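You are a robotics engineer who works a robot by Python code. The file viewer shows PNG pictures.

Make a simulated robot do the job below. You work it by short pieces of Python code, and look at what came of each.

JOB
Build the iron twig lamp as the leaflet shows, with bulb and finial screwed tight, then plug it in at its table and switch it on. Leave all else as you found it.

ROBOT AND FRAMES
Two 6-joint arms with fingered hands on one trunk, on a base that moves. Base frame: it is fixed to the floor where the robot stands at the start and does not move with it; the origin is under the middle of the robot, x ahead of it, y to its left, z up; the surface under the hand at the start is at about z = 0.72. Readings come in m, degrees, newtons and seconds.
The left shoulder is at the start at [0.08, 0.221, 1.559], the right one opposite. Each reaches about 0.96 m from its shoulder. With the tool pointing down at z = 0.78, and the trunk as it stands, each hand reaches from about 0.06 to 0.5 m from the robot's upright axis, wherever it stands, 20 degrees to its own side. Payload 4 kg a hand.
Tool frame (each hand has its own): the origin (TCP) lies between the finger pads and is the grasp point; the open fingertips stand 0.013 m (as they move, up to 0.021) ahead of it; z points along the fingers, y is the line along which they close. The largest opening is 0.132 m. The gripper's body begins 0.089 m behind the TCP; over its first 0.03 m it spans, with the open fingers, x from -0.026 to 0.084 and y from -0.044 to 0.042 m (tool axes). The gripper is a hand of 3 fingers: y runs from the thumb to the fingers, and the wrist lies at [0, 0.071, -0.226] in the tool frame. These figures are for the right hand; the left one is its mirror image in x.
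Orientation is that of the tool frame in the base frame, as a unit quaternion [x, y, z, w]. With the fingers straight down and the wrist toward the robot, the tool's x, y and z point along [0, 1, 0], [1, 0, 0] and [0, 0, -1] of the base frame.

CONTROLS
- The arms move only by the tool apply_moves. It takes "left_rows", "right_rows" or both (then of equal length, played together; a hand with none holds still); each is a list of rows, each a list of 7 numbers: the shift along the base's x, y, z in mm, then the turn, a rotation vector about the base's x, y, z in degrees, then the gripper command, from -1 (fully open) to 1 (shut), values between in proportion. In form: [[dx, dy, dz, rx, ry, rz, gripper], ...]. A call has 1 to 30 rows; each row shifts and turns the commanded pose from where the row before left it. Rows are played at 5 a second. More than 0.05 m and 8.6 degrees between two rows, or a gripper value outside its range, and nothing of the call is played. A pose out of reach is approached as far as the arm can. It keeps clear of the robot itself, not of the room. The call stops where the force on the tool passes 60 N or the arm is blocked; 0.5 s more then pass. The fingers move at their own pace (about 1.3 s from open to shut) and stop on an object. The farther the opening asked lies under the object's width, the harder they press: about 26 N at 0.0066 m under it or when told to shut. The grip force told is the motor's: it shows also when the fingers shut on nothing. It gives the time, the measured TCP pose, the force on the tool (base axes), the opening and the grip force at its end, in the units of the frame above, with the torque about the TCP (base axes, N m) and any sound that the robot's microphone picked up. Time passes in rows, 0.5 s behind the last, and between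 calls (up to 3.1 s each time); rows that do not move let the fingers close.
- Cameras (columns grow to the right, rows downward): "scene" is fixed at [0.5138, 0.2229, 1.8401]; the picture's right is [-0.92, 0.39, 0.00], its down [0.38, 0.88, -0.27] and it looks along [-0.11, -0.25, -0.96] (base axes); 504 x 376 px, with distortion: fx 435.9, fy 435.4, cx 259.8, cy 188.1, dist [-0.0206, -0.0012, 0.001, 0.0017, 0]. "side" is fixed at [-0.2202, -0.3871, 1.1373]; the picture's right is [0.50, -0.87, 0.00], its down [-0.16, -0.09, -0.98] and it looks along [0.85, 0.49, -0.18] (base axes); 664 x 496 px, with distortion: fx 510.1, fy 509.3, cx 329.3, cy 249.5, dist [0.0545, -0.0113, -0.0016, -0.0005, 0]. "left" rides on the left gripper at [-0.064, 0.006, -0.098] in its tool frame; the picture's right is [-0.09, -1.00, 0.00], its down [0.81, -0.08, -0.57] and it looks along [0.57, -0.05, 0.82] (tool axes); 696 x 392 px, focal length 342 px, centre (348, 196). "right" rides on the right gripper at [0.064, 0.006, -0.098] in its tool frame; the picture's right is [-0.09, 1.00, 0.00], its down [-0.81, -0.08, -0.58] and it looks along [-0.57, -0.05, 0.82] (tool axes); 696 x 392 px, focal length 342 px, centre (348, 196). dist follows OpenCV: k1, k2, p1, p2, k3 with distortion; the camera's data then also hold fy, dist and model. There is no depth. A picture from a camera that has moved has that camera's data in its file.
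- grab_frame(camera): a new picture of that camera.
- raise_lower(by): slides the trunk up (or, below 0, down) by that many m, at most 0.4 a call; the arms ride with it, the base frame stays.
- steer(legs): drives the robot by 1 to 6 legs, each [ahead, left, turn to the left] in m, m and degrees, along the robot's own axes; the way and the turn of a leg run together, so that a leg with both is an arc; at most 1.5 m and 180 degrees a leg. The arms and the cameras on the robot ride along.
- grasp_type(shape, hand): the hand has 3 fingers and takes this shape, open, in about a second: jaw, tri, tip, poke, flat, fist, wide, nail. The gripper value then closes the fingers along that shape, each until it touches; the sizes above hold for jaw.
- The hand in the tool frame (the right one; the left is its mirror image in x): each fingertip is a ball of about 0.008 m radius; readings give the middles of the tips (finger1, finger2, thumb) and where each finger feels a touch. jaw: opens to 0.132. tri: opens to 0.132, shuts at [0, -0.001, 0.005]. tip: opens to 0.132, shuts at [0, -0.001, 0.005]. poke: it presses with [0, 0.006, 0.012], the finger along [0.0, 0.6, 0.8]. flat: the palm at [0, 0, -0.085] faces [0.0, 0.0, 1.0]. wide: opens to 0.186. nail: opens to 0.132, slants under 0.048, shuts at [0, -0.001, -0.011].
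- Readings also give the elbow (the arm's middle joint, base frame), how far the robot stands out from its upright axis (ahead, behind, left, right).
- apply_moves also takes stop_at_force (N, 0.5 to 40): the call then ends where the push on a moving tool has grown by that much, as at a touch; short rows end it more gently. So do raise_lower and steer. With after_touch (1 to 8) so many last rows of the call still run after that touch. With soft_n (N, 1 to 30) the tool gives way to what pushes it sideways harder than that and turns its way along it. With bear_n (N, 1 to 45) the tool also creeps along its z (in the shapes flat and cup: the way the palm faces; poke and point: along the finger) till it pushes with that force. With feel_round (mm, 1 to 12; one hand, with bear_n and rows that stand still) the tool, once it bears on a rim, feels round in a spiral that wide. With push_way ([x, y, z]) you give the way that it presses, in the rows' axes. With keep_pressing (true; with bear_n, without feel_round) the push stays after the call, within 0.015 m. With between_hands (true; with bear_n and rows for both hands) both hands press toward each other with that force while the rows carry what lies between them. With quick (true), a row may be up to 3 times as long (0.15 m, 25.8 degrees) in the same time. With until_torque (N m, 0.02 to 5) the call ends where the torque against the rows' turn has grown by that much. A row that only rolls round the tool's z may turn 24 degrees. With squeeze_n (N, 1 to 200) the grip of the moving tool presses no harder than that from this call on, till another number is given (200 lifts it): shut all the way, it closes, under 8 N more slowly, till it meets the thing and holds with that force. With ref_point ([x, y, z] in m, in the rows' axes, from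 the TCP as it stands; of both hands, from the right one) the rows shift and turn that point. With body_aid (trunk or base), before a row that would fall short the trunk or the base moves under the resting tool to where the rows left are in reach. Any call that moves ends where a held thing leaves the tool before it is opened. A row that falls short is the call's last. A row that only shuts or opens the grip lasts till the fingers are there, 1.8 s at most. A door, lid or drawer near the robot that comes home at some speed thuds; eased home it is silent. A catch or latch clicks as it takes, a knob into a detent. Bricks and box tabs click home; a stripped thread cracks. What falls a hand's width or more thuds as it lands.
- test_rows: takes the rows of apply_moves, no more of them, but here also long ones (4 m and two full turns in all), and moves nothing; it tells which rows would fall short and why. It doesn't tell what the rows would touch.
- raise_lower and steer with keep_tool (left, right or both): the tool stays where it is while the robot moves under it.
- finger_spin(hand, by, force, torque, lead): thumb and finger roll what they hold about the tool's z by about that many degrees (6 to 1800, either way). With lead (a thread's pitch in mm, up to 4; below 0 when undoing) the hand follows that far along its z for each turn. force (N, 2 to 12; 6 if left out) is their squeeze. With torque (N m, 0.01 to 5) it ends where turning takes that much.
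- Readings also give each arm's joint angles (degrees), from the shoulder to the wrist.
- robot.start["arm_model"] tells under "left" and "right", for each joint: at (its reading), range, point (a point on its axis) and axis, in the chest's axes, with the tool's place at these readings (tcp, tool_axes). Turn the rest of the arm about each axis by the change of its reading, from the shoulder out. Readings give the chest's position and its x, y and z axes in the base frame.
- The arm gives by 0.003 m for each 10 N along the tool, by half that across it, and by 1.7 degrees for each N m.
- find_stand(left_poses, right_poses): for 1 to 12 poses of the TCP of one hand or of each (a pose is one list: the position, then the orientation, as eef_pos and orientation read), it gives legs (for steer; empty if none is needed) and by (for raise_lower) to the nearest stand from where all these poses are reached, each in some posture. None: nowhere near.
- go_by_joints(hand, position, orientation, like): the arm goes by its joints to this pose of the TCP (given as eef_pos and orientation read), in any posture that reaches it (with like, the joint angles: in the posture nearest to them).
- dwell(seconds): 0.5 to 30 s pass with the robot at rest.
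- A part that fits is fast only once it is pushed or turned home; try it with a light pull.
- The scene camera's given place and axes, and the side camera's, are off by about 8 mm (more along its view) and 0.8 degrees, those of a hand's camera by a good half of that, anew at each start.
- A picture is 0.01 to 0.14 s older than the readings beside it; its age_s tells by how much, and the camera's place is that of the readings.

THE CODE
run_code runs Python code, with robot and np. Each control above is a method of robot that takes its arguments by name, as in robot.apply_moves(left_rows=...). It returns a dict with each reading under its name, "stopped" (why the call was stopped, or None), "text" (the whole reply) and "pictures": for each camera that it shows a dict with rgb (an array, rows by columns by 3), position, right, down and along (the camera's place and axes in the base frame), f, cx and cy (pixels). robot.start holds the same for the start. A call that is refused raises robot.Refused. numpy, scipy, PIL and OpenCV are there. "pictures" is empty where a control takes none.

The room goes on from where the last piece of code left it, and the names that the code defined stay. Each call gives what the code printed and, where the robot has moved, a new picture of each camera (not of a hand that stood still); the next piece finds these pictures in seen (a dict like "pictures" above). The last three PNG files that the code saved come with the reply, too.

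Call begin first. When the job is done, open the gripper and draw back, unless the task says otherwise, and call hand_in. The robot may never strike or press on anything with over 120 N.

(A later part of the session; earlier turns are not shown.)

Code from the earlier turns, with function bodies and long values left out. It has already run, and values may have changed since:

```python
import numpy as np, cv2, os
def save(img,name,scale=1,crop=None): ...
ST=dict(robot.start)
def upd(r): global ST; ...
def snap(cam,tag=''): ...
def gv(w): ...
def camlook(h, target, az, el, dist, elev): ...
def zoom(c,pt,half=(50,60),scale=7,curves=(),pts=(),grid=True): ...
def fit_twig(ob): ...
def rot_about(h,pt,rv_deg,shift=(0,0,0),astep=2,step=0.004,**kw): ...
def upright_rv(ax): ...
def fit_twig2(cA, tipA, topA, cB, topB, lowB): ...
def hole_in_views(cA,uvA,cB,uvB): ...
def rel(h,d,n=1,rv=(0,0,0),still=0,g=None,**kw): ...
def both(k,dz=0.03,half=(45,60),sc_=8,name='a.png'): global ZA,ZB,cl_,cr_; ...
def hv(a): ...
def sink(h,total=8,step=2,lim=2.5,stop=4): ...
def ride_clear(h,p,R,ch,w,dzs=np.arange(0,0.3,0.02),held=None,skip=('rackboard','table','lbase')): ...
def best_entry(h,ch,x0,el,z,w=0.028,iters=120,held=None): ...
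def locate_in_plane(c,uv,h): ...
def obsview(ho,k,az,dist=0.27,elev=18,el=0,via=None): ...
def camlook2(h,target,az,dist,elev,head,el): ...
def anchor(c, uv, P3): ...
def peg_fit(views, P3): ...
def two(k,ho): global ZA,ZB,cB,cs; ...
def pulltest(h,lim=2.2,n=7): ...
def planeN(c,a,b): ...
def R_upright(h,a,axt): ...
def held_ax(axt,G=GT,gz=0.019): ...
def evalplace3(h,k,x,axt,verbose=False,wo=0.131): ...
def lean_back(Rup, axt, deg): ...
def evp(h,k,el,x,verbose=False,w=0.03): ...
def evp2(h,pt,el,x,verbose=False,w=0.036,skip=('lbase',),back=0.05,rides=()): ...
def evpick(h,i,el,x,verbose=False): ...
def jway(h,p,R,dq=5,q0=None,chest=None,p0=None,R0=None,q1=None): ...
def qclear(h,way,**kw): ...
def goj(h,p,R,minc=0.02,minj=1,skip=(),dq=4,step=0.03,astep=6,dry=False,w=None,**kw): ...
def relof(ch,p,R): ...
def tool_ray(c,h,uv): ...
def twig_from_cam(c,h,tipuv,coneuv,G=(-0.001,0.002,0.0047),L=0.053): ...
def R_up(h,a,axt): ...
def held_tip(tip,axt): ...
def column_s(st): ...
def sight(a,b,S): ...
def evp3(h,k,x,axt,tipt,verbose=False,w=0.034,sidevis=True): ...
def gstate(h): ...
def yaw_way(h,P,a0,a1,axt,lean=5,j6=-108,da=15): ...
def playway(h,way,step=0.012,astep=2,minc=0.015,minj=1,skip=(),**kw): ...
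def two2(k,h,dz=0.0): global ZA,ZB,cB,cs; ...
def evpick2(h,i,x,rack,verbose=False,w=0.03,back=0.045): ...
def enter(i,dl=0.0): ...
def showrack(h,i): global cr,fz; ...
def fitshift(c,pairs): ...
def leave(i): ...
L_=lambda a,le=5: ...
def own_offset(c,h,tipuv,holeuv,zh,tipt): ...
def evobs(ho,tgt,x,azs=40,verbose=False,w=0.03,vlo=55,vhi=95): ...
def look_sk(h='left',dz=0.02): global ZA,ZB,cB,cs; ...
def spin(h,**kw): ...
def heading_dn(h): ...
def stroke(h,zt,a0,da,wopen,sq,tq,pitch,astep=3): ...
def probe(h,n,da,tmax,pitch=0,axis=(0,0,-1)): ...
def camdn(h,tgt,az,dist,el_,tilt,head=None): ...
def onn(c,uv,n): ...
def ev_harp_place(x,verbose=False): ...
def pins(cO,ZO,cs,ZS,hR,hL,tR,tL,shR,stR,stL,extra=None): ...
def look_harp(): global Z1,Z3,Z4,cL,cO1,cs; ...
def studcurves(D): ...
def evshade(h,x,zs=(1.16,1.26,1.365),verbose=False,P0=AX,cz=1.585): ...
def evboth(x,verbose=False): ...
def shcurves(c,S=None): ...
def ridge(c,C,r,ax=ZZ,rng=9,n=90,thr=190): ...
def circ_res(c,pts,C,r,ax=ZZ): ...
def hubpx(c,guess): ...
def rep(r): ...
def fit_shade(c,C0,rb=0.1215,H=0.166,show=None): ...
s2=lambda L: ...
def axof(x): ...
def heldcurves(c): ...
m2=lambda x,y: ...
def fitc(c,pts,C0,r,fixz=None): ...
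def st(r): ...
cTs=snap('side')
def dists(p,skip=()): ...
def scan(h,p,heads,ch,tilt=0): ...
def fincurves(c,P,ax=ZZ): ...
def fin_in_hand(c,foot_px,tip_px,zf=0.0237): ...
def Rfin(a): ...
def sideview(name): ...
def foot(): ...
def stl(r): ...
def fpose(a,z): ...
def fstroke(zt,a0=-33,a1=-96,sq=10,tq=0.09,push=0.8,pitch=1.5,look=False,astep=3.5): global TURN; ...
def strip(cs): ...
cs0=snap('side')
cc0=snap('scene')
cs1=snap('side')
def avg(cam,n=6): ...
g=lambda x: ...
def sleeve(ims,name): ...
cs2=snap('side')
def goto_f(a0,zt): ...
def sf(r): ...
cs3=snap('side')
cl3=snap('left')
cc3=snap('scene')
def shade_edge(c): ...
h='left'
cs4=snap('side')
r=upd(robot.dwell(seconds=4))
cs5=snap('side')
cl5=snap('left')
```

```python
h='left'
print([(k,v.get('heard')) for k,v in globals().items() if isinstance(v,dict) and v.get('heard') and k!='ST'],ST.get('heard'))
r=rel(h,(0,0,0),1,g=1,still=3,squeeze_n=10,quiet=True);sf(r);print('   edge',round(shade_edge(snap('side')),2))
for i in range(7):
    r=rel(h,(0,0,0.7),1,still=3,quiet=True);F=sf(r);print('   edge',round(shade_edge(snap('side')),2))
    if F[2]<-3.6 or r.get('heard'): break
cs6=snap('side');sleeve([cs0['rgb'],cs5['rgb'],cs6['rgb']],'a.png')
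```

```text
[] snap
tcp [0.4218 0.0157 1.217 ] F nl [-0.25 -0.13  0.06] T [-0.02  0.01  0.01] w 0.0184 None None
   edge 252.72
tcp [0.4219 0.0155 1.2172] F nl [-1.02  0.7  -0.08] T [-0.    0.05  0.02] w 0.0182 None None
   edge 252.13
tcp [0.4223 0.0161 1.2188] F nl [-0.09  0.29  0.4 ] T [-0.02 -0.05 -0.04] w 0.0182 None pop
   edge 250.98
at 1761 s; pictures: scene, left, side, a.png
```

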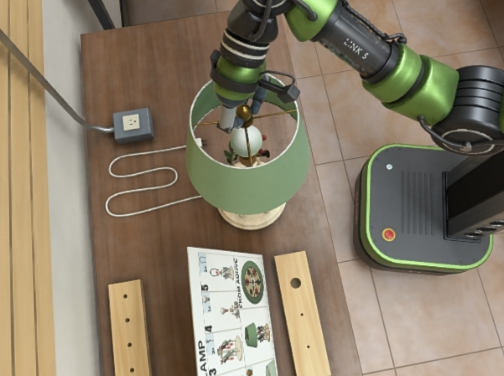

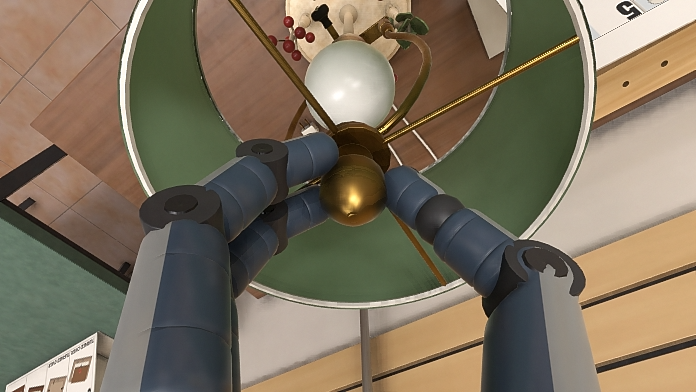

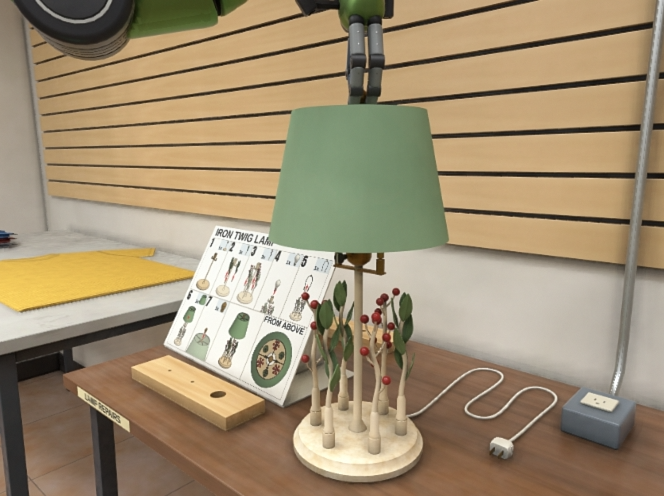

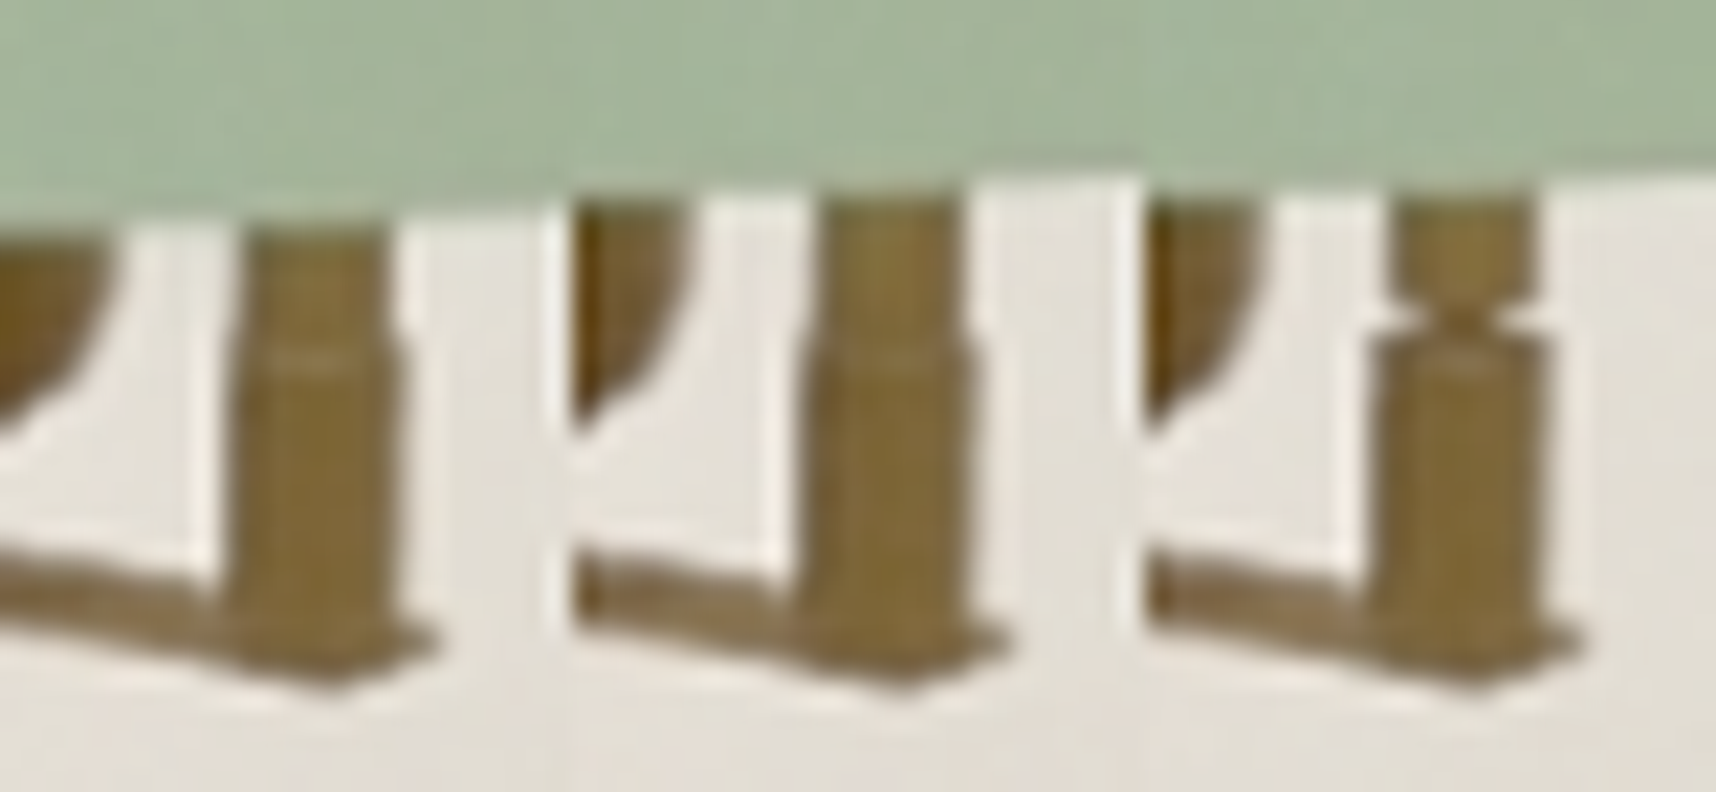

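```python
h='left'
r=upd(robot.dwell(seconds=2));sf(r);print(r['text'][:900])
cs7=snap('side');cl7=snap('left')
save(np.hstack([g(x[240:285,328:392]) for x in (cs5['rgb'],cs7['rgb'])]),'a.png',14)
save(np.hstack([g(x[0:240,280:450]) for x in (cl5['rgb'],cl7['rgb'])]),'b.png',5)
save(np.hstack([x[85:125,280:440] for x in (cs5['rgb'],cs7['rgb'])]),'c.png',6)
```

```text
tcp [0.4222 0.0161 1.2187] F nl [ 0.17 -0.05  0.2 ] T [0.   0.   0.01] w 0.0182 None None
clock: 1763.1
left_eef_pos: [0.415, -0.0793, 1.2187]
left_orientation: [0.896, -0.445, -0.001, 0.0]
left_contact_force: [-0.2, 0.3, -0.1]
left_mean force: [0.15, -0.09, 0.2]
left_torque: [0.0, 0.0, 0.01]
left_width: 0.0182
left_grasp_force: 9.6
left_shape: tip
left_fingertips: [[-0.0118, 0.0157, 0.0048], [0.0117, 0.0149, 0.0054], [-0.0001, -0.0176, 0.003]]
left_touch: [[-0.0077, 0.011, 0.0056], [0.0086, 0.0093, 0.0062], [-0.0005, -0.0112, 0.0032]]
left_joint angles: [-13.2, 34.4, 0.0, 88.0, -41.4, -107.5, -119.6]
left_elbow: [0.1242, 0.0855, 1.2947]
right_eef_pos: [0.2961, -0.4089, 1.3011]
right_orientation: [-0.232, 0.969, 0.02, 0.086]
right_contact_force: [0.5, 0.2, -0.2]
right_mean force: [0.14, -0.13, -0.08]
right_torque: [-0.01, 0.01, 0.01]
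right_width: 0.1204
right_grasp_force: 0.0
right_shape: wide
right_fingertips: [[0.0119, 0.0679, 0.0053], [-0.012, 0.0678, 0.005], [-0.0004, -0.
at 1763 s; pictures: scene, side, a.png, b.png, c.png
```

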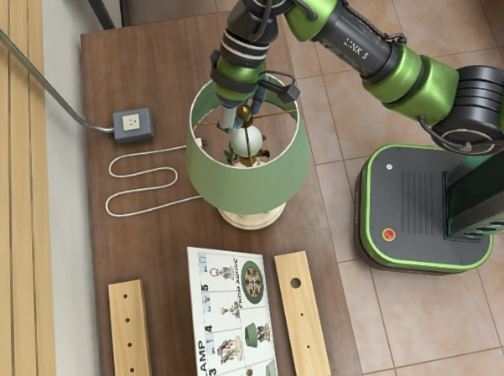

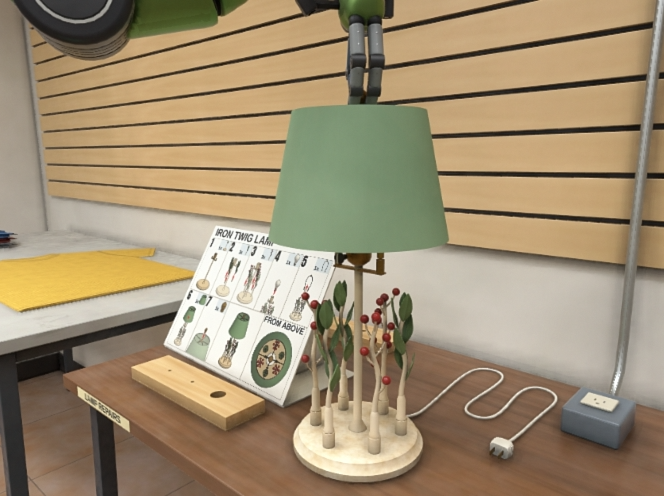

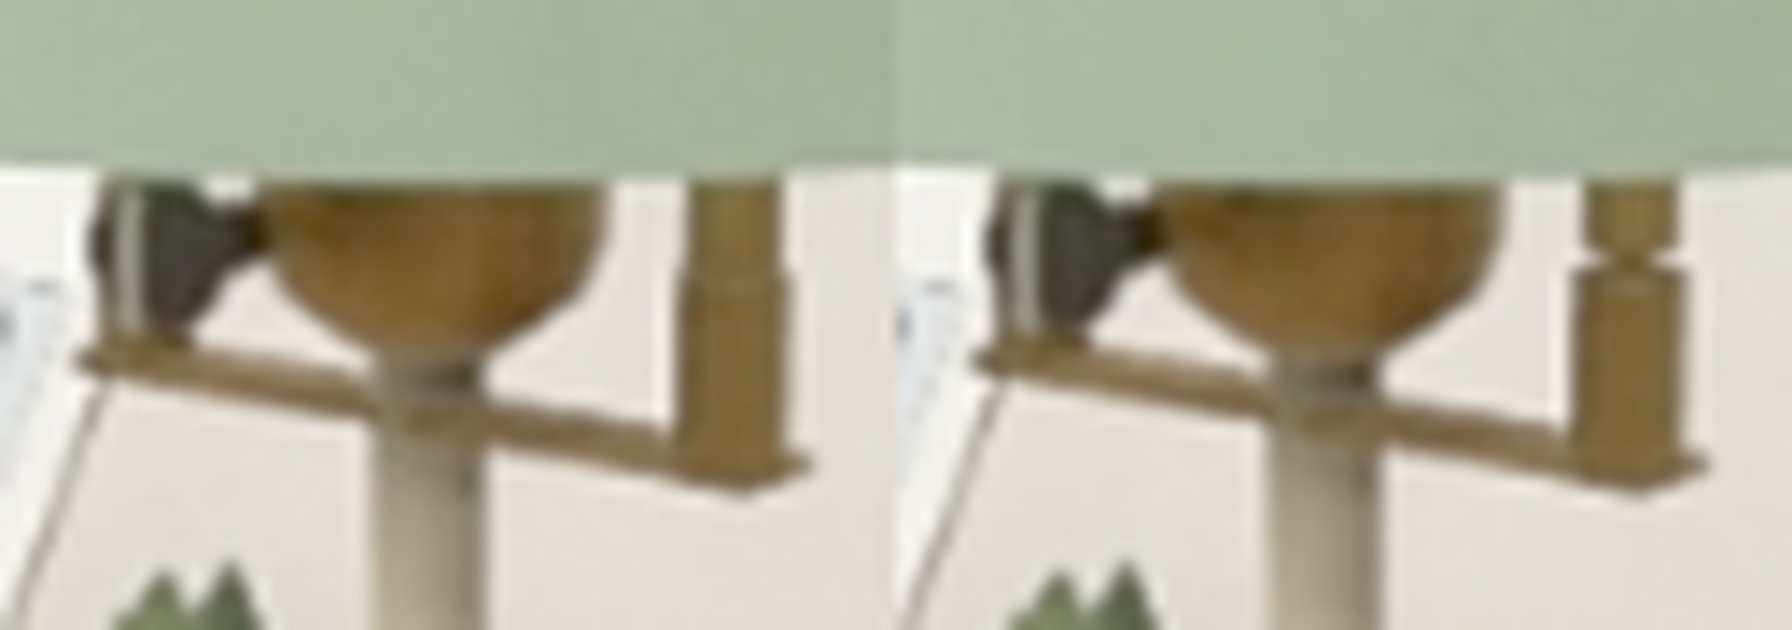

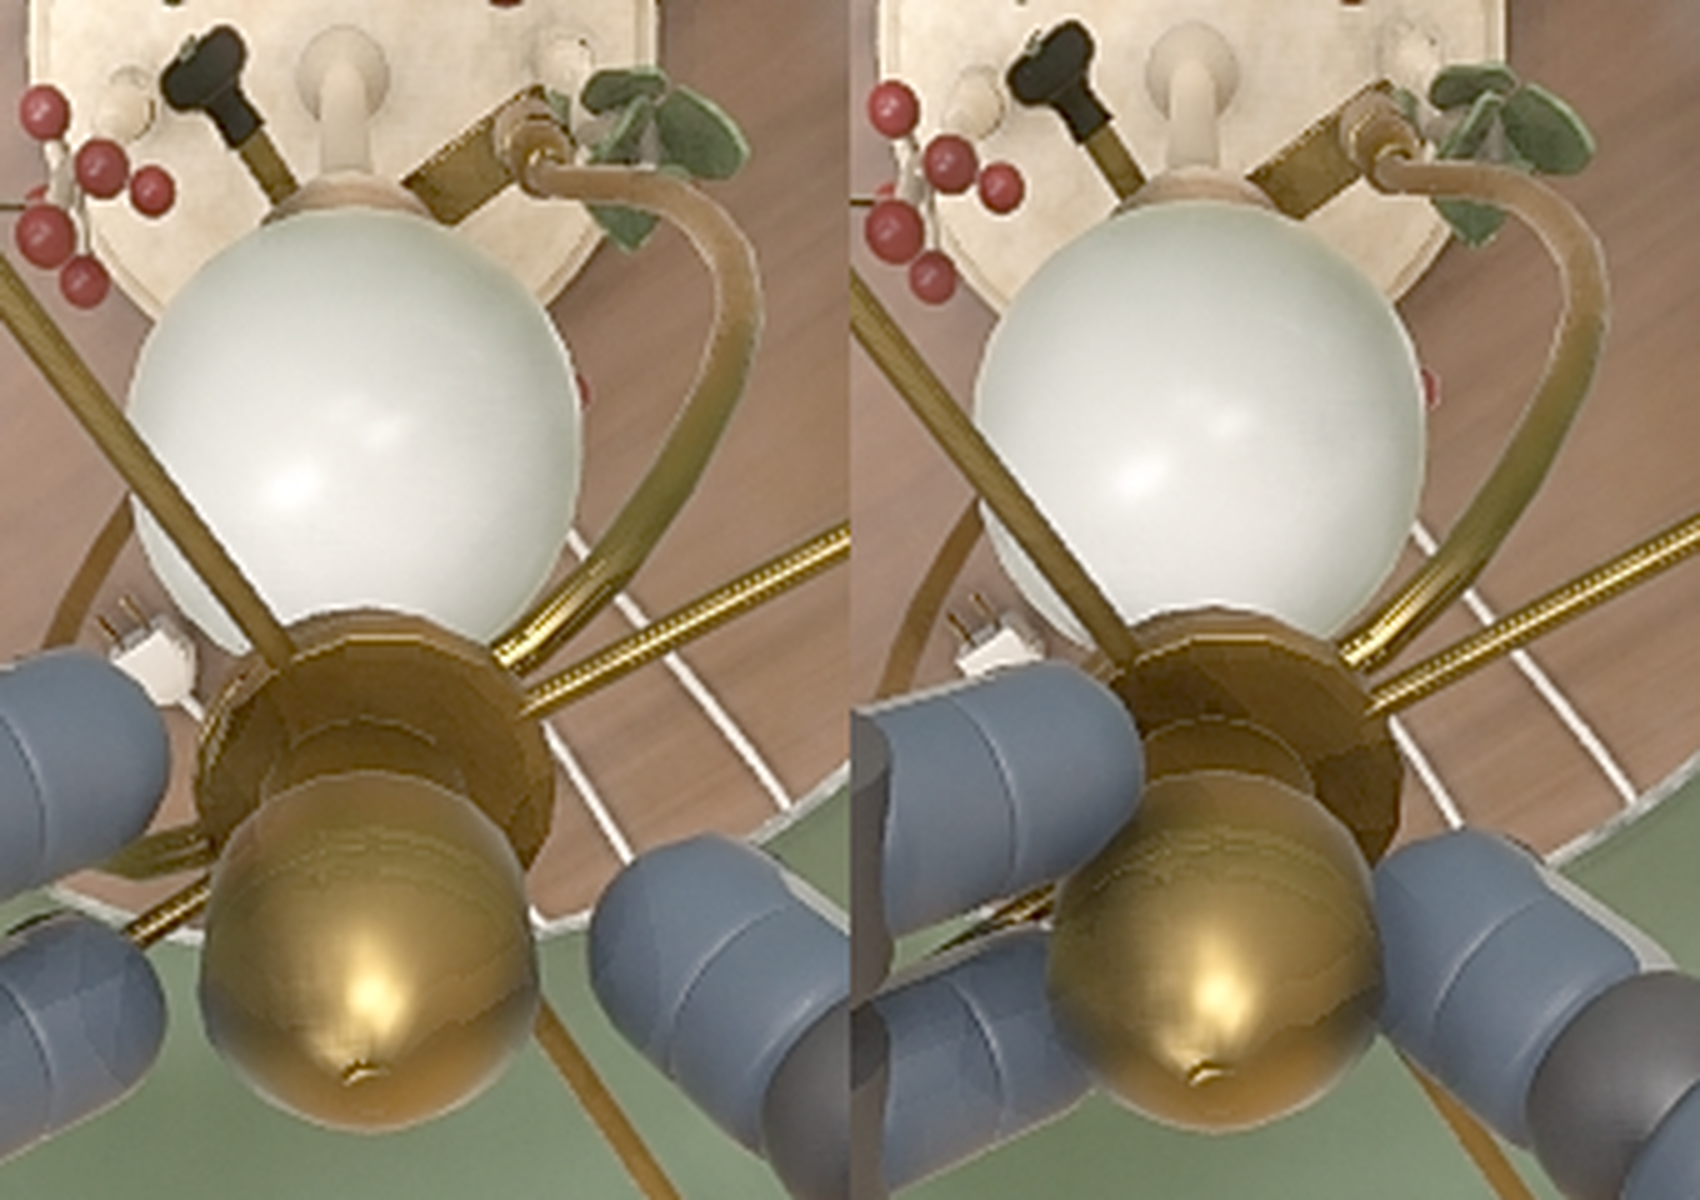

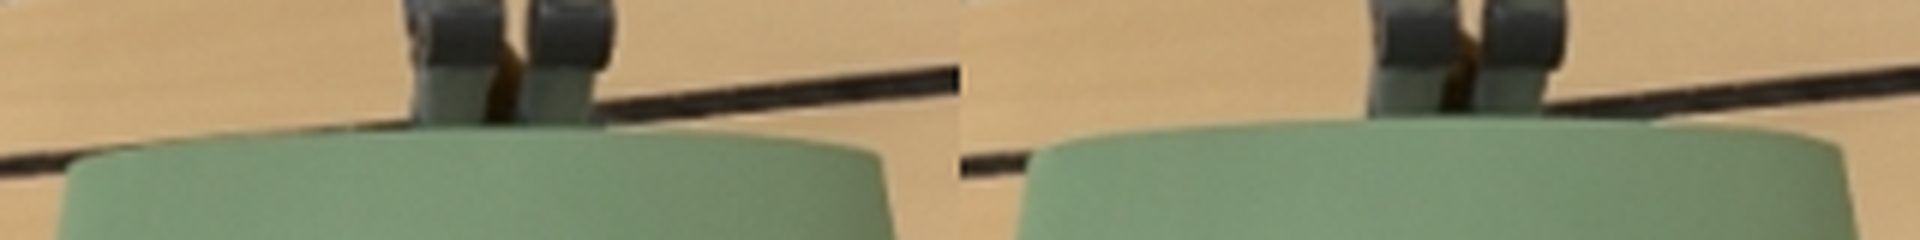

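```python
h='left'
for i in range(12):
    r=rel(h,(0,0,-0.5),1,still=3,quiet=True);F=sf(r);print('   edge',round(shade_edge(snap('side')),2))
    if F[2]>5.5: break
cs8=snap('side');sleeve([cs0['rgb'],cs7['rgb'],cs8['rgb']],'a.png')
```

```text
tcp [0.424  0.0155 1.2186] F nl [-0.07  0.12  0.12] T [-0.04  0.03  0.  ] w 0.0182 None None
   edge 251.81
tcp [0.4221 0.0173 1.2171] F nl [ 0.19 -0.07  0.16] T [-0.04  0.04 -0.02] w 0.0182 None None
   edge 252.17
tcp [0.4221 0.0173 1.2171] F nl [ 0.02 -0.4  -0.5 ] T [-0.03  0.02  0.03] w 0.0182 None None
   edge 252.19
tcp [0.4231 0.0158 1.2163] F nl [0.17 0.11 0.01] T [0.03 0.01 0.05] w 0.0183 None None
   edge 252.91
tcp [0.4231 0.0157 1.2163] F nl [-0.07  0.3   0.19] T [-0.01  0.06 -0.01] w 0.0183 None None
   edge 252.92
tcp [0.4229 0.016  1.216 ] F nl [ 0.01  0.15 -0.13] T [-0.02  0.03  0.  ] w 0.0183 None None
   edge 252.87
tcp [0.4227 0.0162 1.2158] F nl [-0.06 -0.32  2.29] T [ 0.01  0.02 -0.02] w 0.0184 None None
   edge 250.92
tcp [0.4223 0.0166 1.2157] F nl [-0.4   0.23  3.56] T [-0.01  0.01  0.03] w 0.0187 None None
   edge 247.13
tcp [0.4222 0.0166 1.2157] F nl [0.19 0.5  3.71] T [-0.03  0.   -0.01] w 0.0187 None None
   edge 244.45
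tcp [0.4222 0.0166 1.2157] F nl [-0.05  0.51  3.61] T [ 0.    0.   -0.03] w 0.0187 None None
   edge 244.5
tcp [0.4217 0.0169 1.2154] F nl [-0.11 -0.66  5.45] T [0.04 0.03 0.  ] w 0.0185 None None
   edge 244.26
tcp [0.4221 0.0167 1.2154] F nl [0.12 0.39 6.1 ] T [ 0.01  0.01 -0.04] w 0.0186 None None
   edge 244.25
at 1775 s; pictures: scene, left, side, a.png
```

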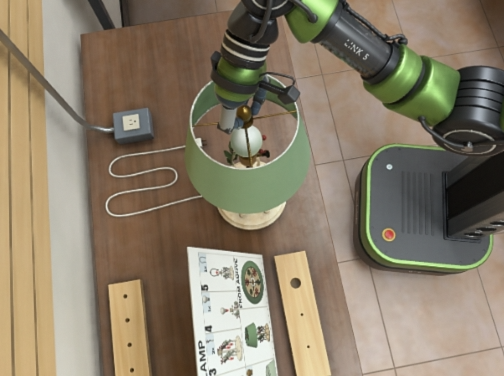

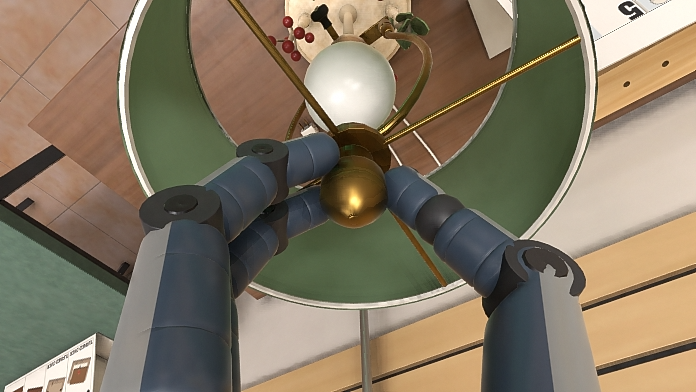

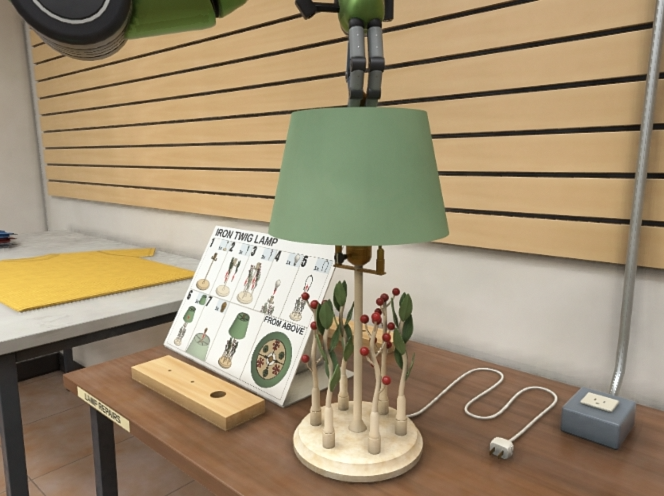

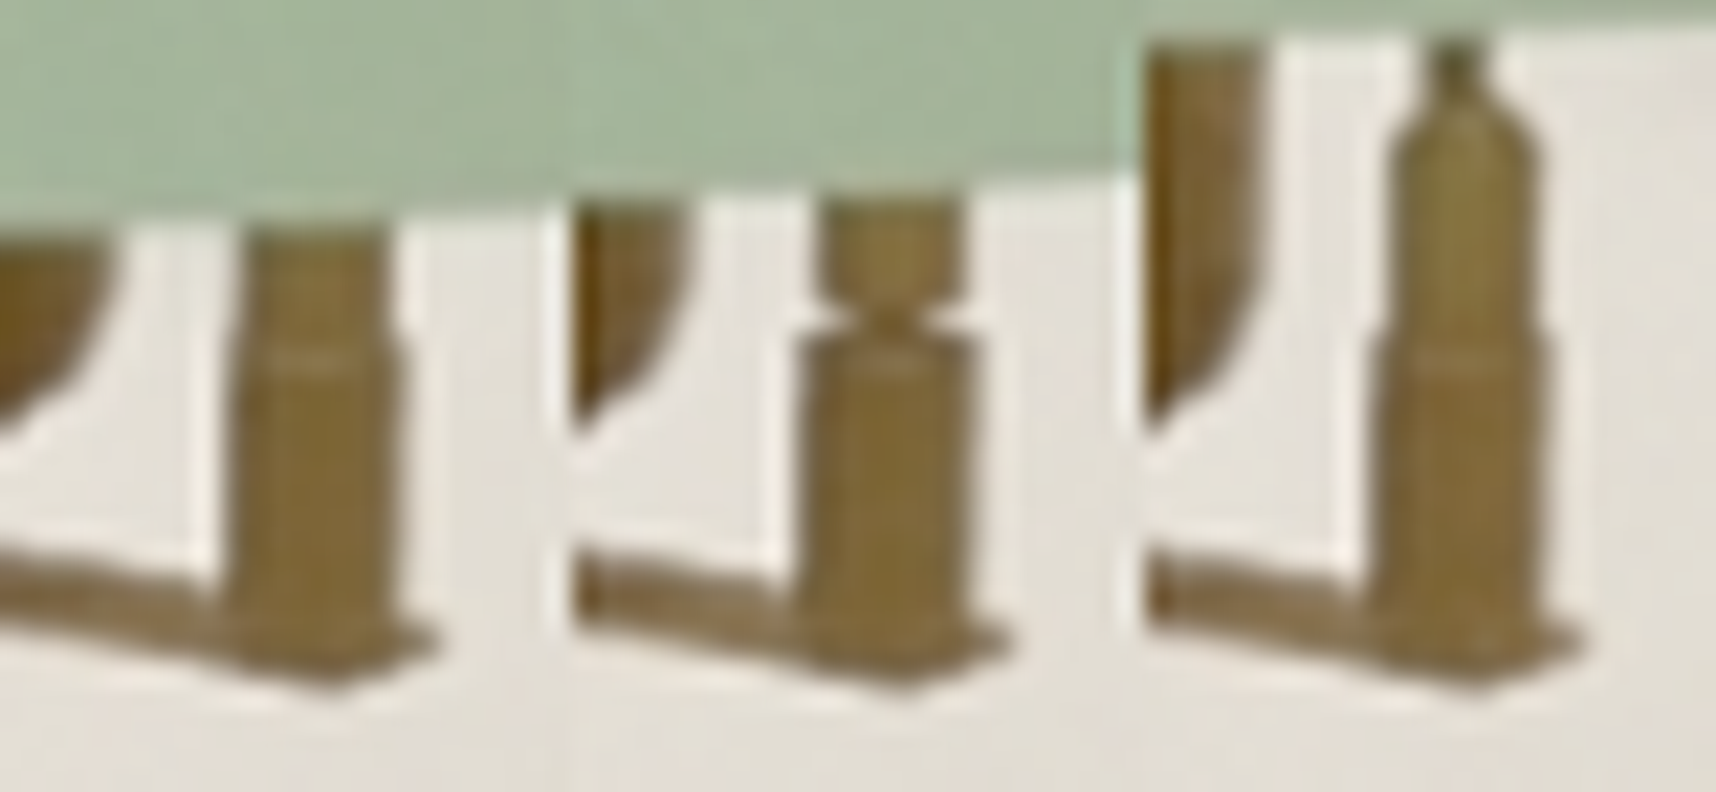

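```python
h='left'
HEARD=[]
_upd0=upd
def upd(r):
    if r.get('heard'): HEARD.append((r.get('clock'),r['heard']));print('   ** heard',r['heard'],'at',r.get('clock'))
    return _upd0(r)
r=rel(h,(0,0,0),1,g=1,still=2,squeeze_n=16,quiet=True);sf(r)
for i in range(6):
    r=rel(h,(0,0,-0.7),1,still=3,quiet=True);F=sf(r)
    if F[2]>10.5 or r.get('heard'): break
for i in range(10):
    r=rel(h,(0,0,0.8),1,still=3,quiet=True);F=sf(r)
    if F[2]<4.5: break
r=rel(h,(0,0,0),1,g=gv(0.032),still=4,quiet=True);sf(r);print('   edge',round(shade_edge(snap('side')),2))
r=upd(robot.dwell(seconds=4));print('   edge',round(shade_edge(snap('side')),2))
```

```text
tcp [0.4224 0.0166 1.215 ] F nl [0.03 0.75 5.78] T [-0.06  0.02 -0.03] w 0.0185 None None
tcp [0.4223 0.0166 1.215 ] F nl [0.02 0.63 5.56] T [ 0.   -0.01  0.01] w 0.0185 None None
tcp [0.4227 0.0169 1.2147] F nl [-0.05 -0.26  7.23] T [-0.02  0.04  0.03] w 0.019 None None
tcp [0.4221 0.0168 1.2147] F nl [0.18 0.21 7.99] T [-0.02  0.01 -0.01] w 0.019 None None
tcp [0.4222 0.0163 1.2148] F nl [0.01 0.29 9.15] T [-0.   -0.03  0.03] w 0.0191 None None
tcp [0.4221 0.0162 1.2144] F nl [ 0.18  1.15 10.89] T [ 0.04 -0.02  0.01] w 0.0192 None None
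tcp [0.4217 0.0163 1.2146] F nl [ 0.49  0.33 10.  ] T [ 0.01 -0.02 -0.01] w 0.0192 None None
tcp [0.4222 0.0163 1.2146] F nl [-0.01  0.59  8.51] T [ 0.02 -0.01  0.02] w 0.0192 None None
tcp [0.4222 0.0162 1.2148] F nl [0.53 0.95 6.37] T [0.02 0.01 0.01] w 0.0192 None None
tcp [0.4224 0.016  1.2149] F nl [0.27 0.18 4.86] T [0.01 0.05 0.  ] w 0.0191 None None
tcp [0.4219 0.0162 1.215 ] F nl [ 0.3  -0.64  3.69] T [ 0.   -0.01  0.03] w 0.0191 None None
tcp [0.4223 0.0167 1.2152] F nl [-0.11 -0.25  0.45] T [ 0.01 -0.02  0.02] w 0.0328 None None
   edge 250.17
   edge 250.17
at 1791 s; pictures: scene, left, side
```

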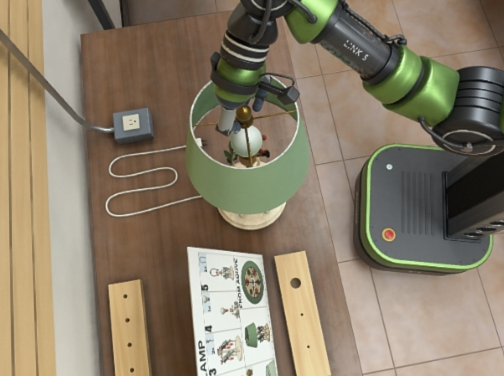

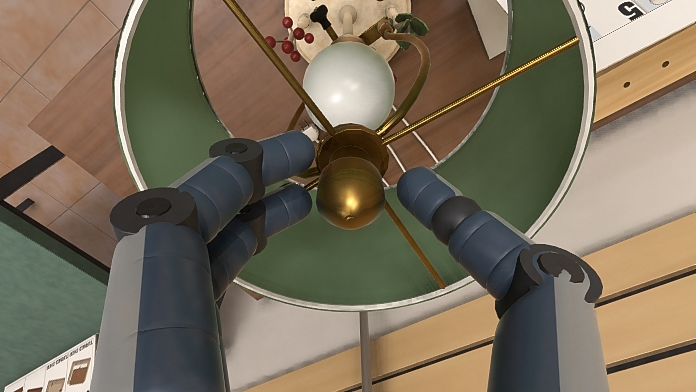

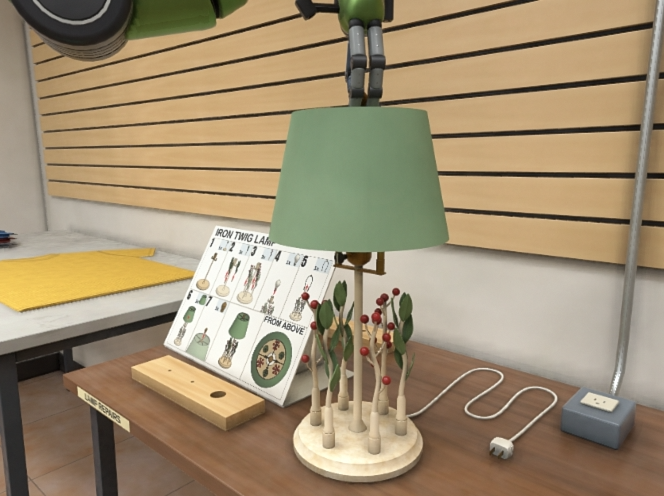

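```python
print(ST.get('heard'),HEARD)
rr=robot.grab_frame(camera='side');print(rr['text'][:600]);print([k for k in rr])
cs9=snap('side');cl9=snap('left');cc9=snap('scene')
save(np.hstack([g(x[0:240,280:450]) for x in (cl5['rgb'],cl9['rgb'])]),'a.png',5)
save(np.hstack([c['rgb'][60:180,180:315] for c in (cc0,cc9)]),'b.png',7)
save(np.hstack([c['rgb'][70:310,255:460] for c in (cTs,cs9)]),'c.png',4.5)
```

```text
pop []
taken
['stopped', 'text', 'taken', 'pictures']
at 1791 s; pictures: a.png, b.png, c.png
```

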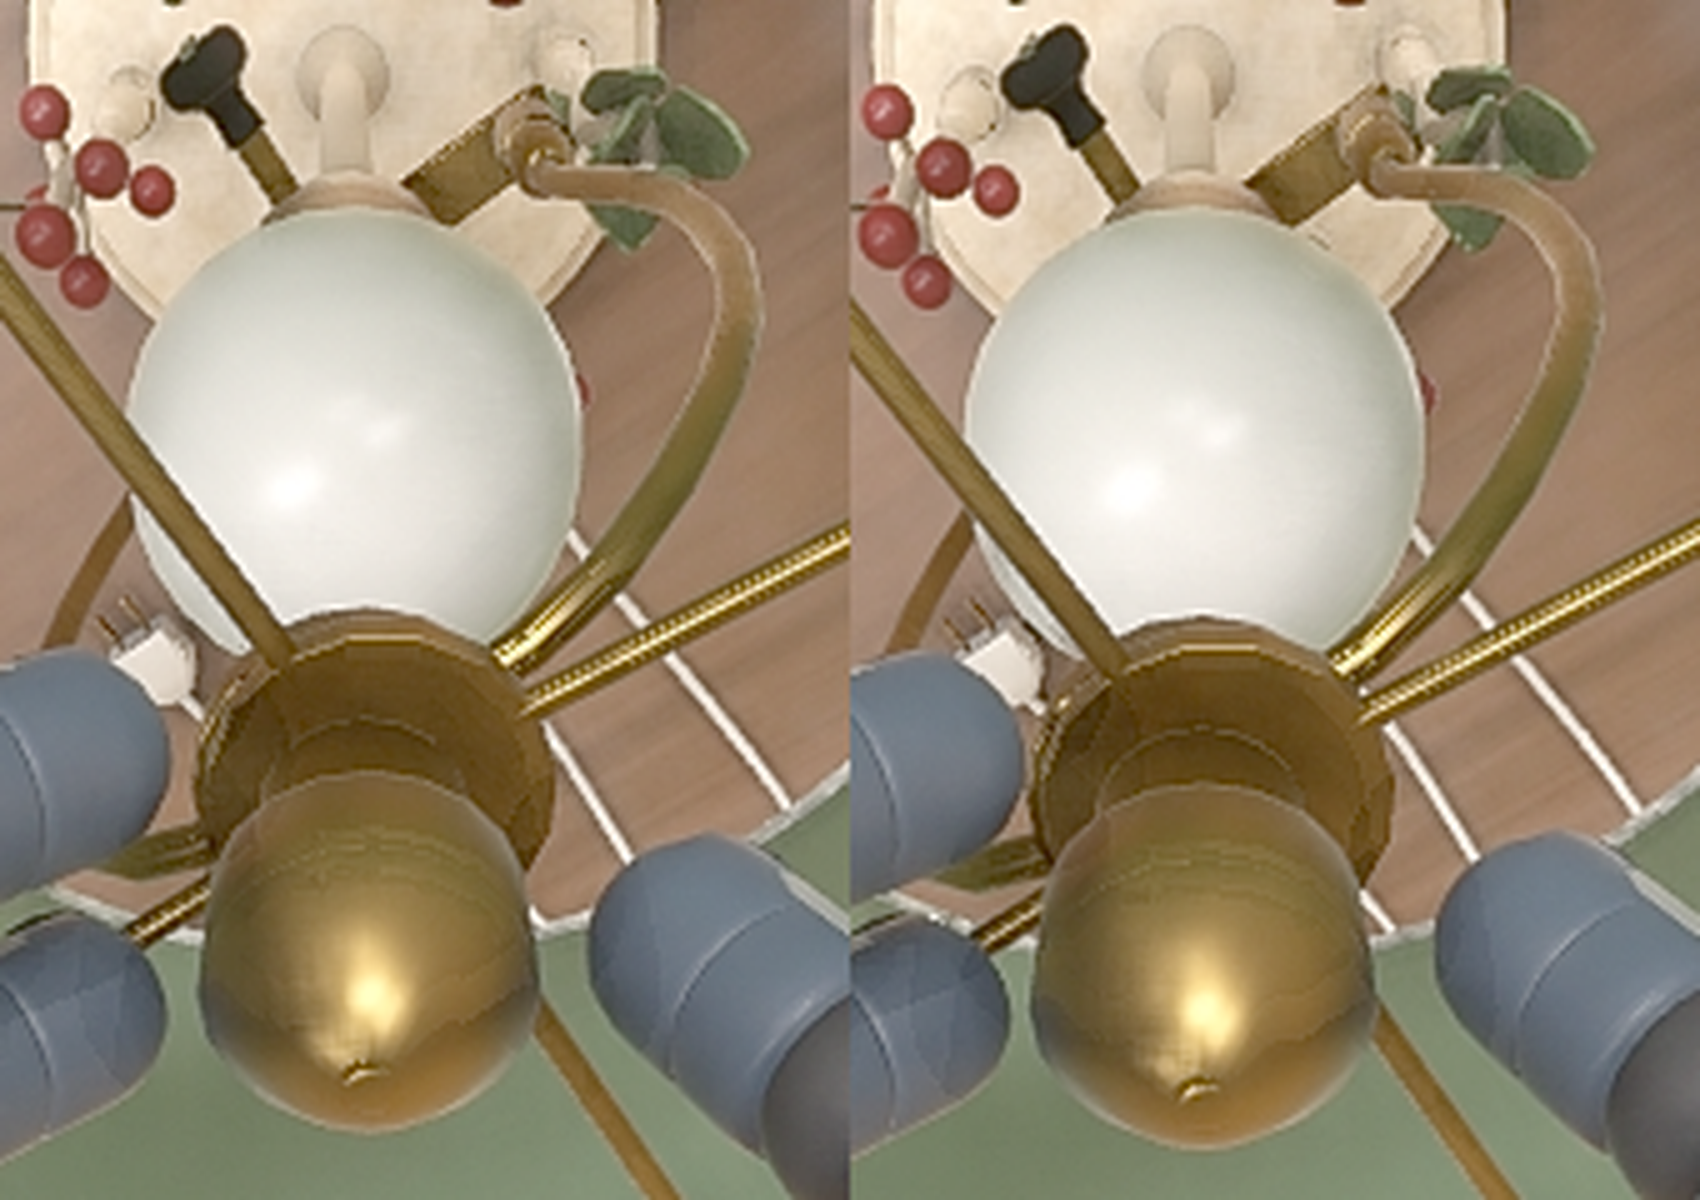

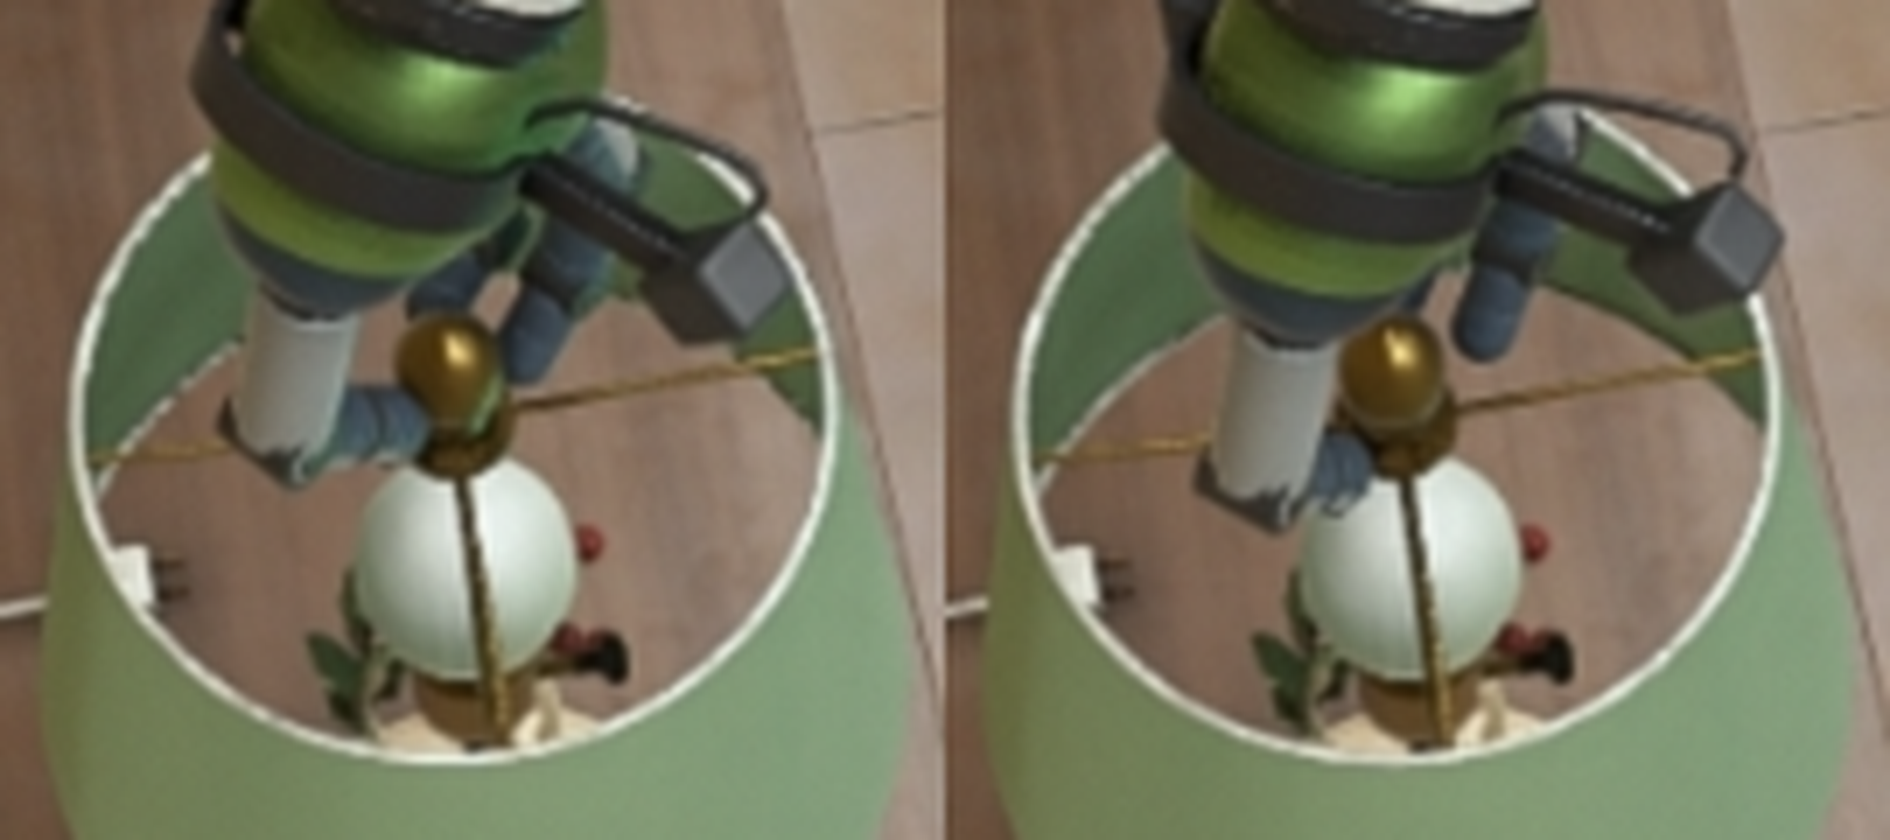

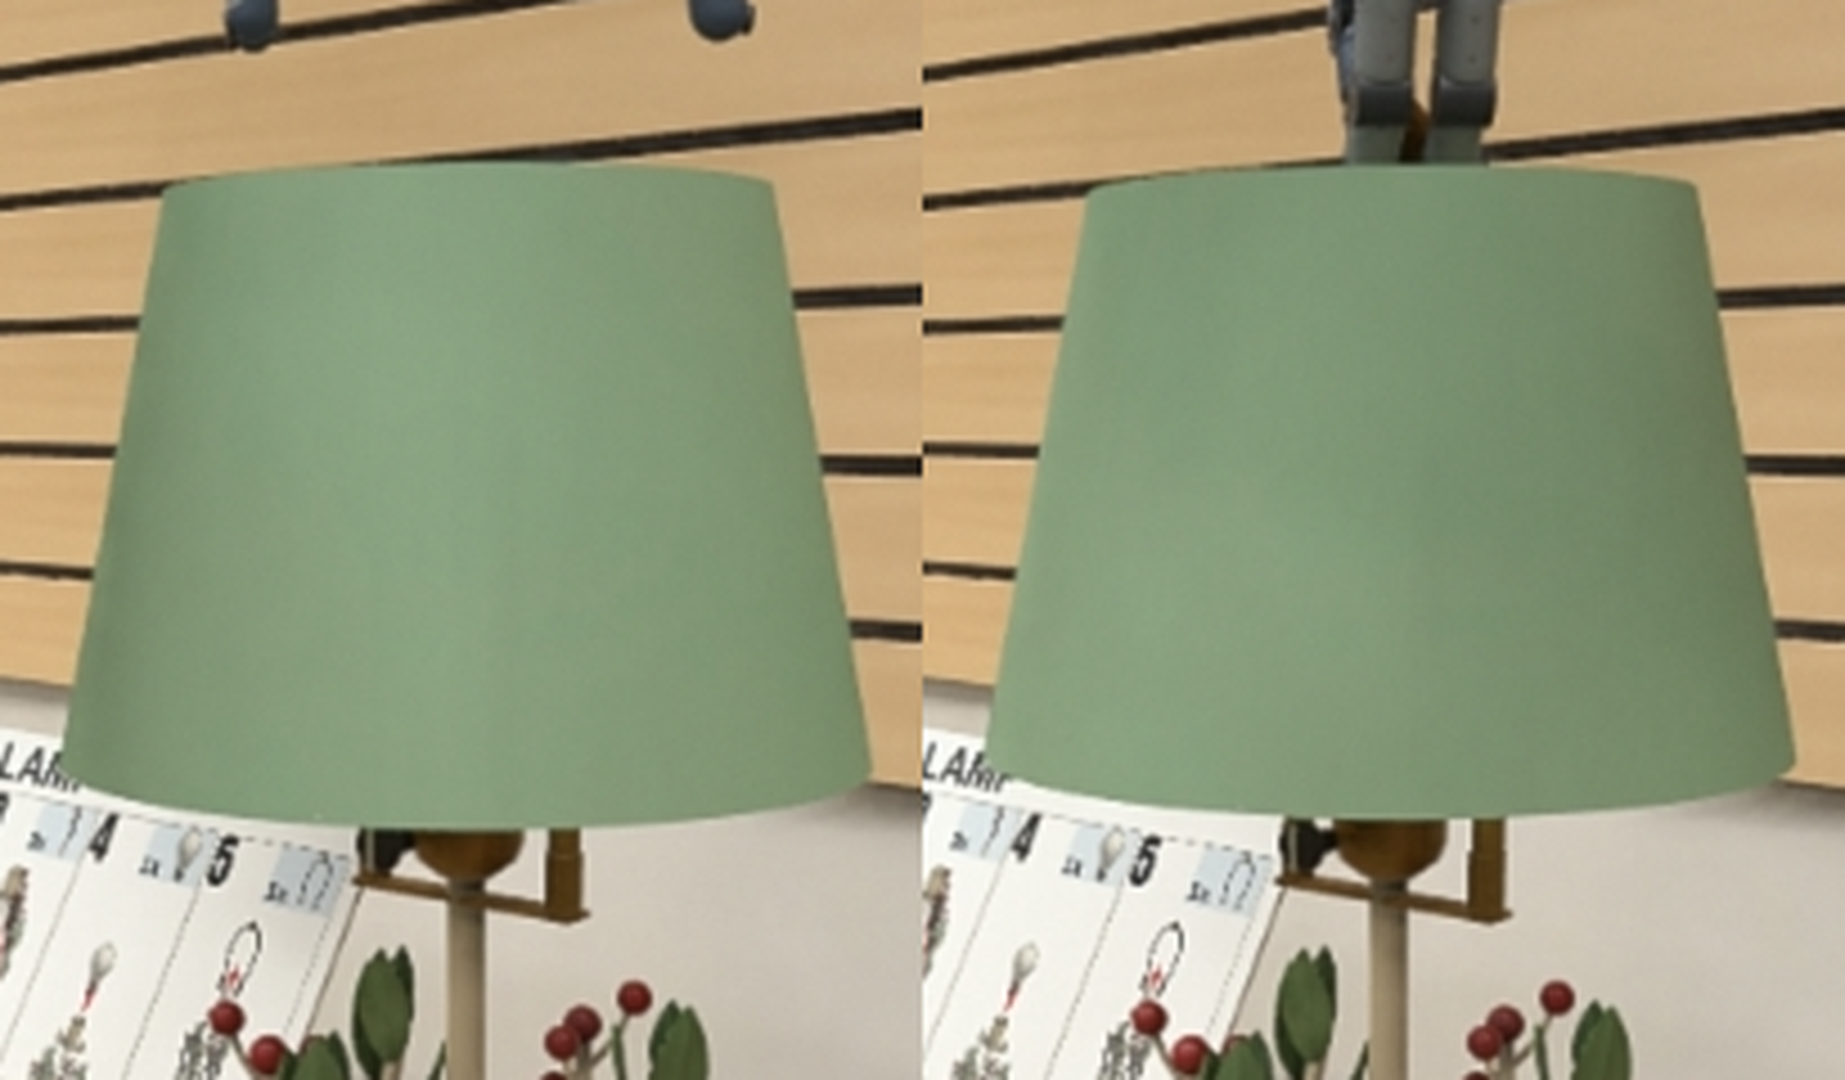

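```python
h='left'
def E(): print('   edge',round(shade_edge(snap('side')),2))
goto_f(-40,1.2178);E()
r=rel(h,(0,0,0),1,g=1,still=3,squeeze_n=16,quiet=True);sf(r);E()
for i in range(5):
    r=rel(h,(0,0,-0.7),1,still=3,quiet=True);F=sf(r);E()
    if F[2]>4 or r.get('heard'): break
```

```text
edge 250.17
   ** heard snap at 1794.5
tcp [0.4223 0.0185 1.2171] F nl [ 0.78  0.5  -0.04] T [-0.01 -0.   -0.05] w 0.0182 None snap
   edge 252.73
tcp [0.4223 0.0185 1.217 ] F nl [2.25 0.92 0.34] T [-0.06  0.01 -0.01] w 0.0182 None None
   edge 252.73
   ** heard pop at 1796.4
tcp [0.4213 0.0171 1.2162] F nl [0.19 0.87 0.98] T [ 0.03  0.03 -0.01] w 0.0182 None pop
   edge 252.44
at 1796 s; pictures: scene, left, side
```

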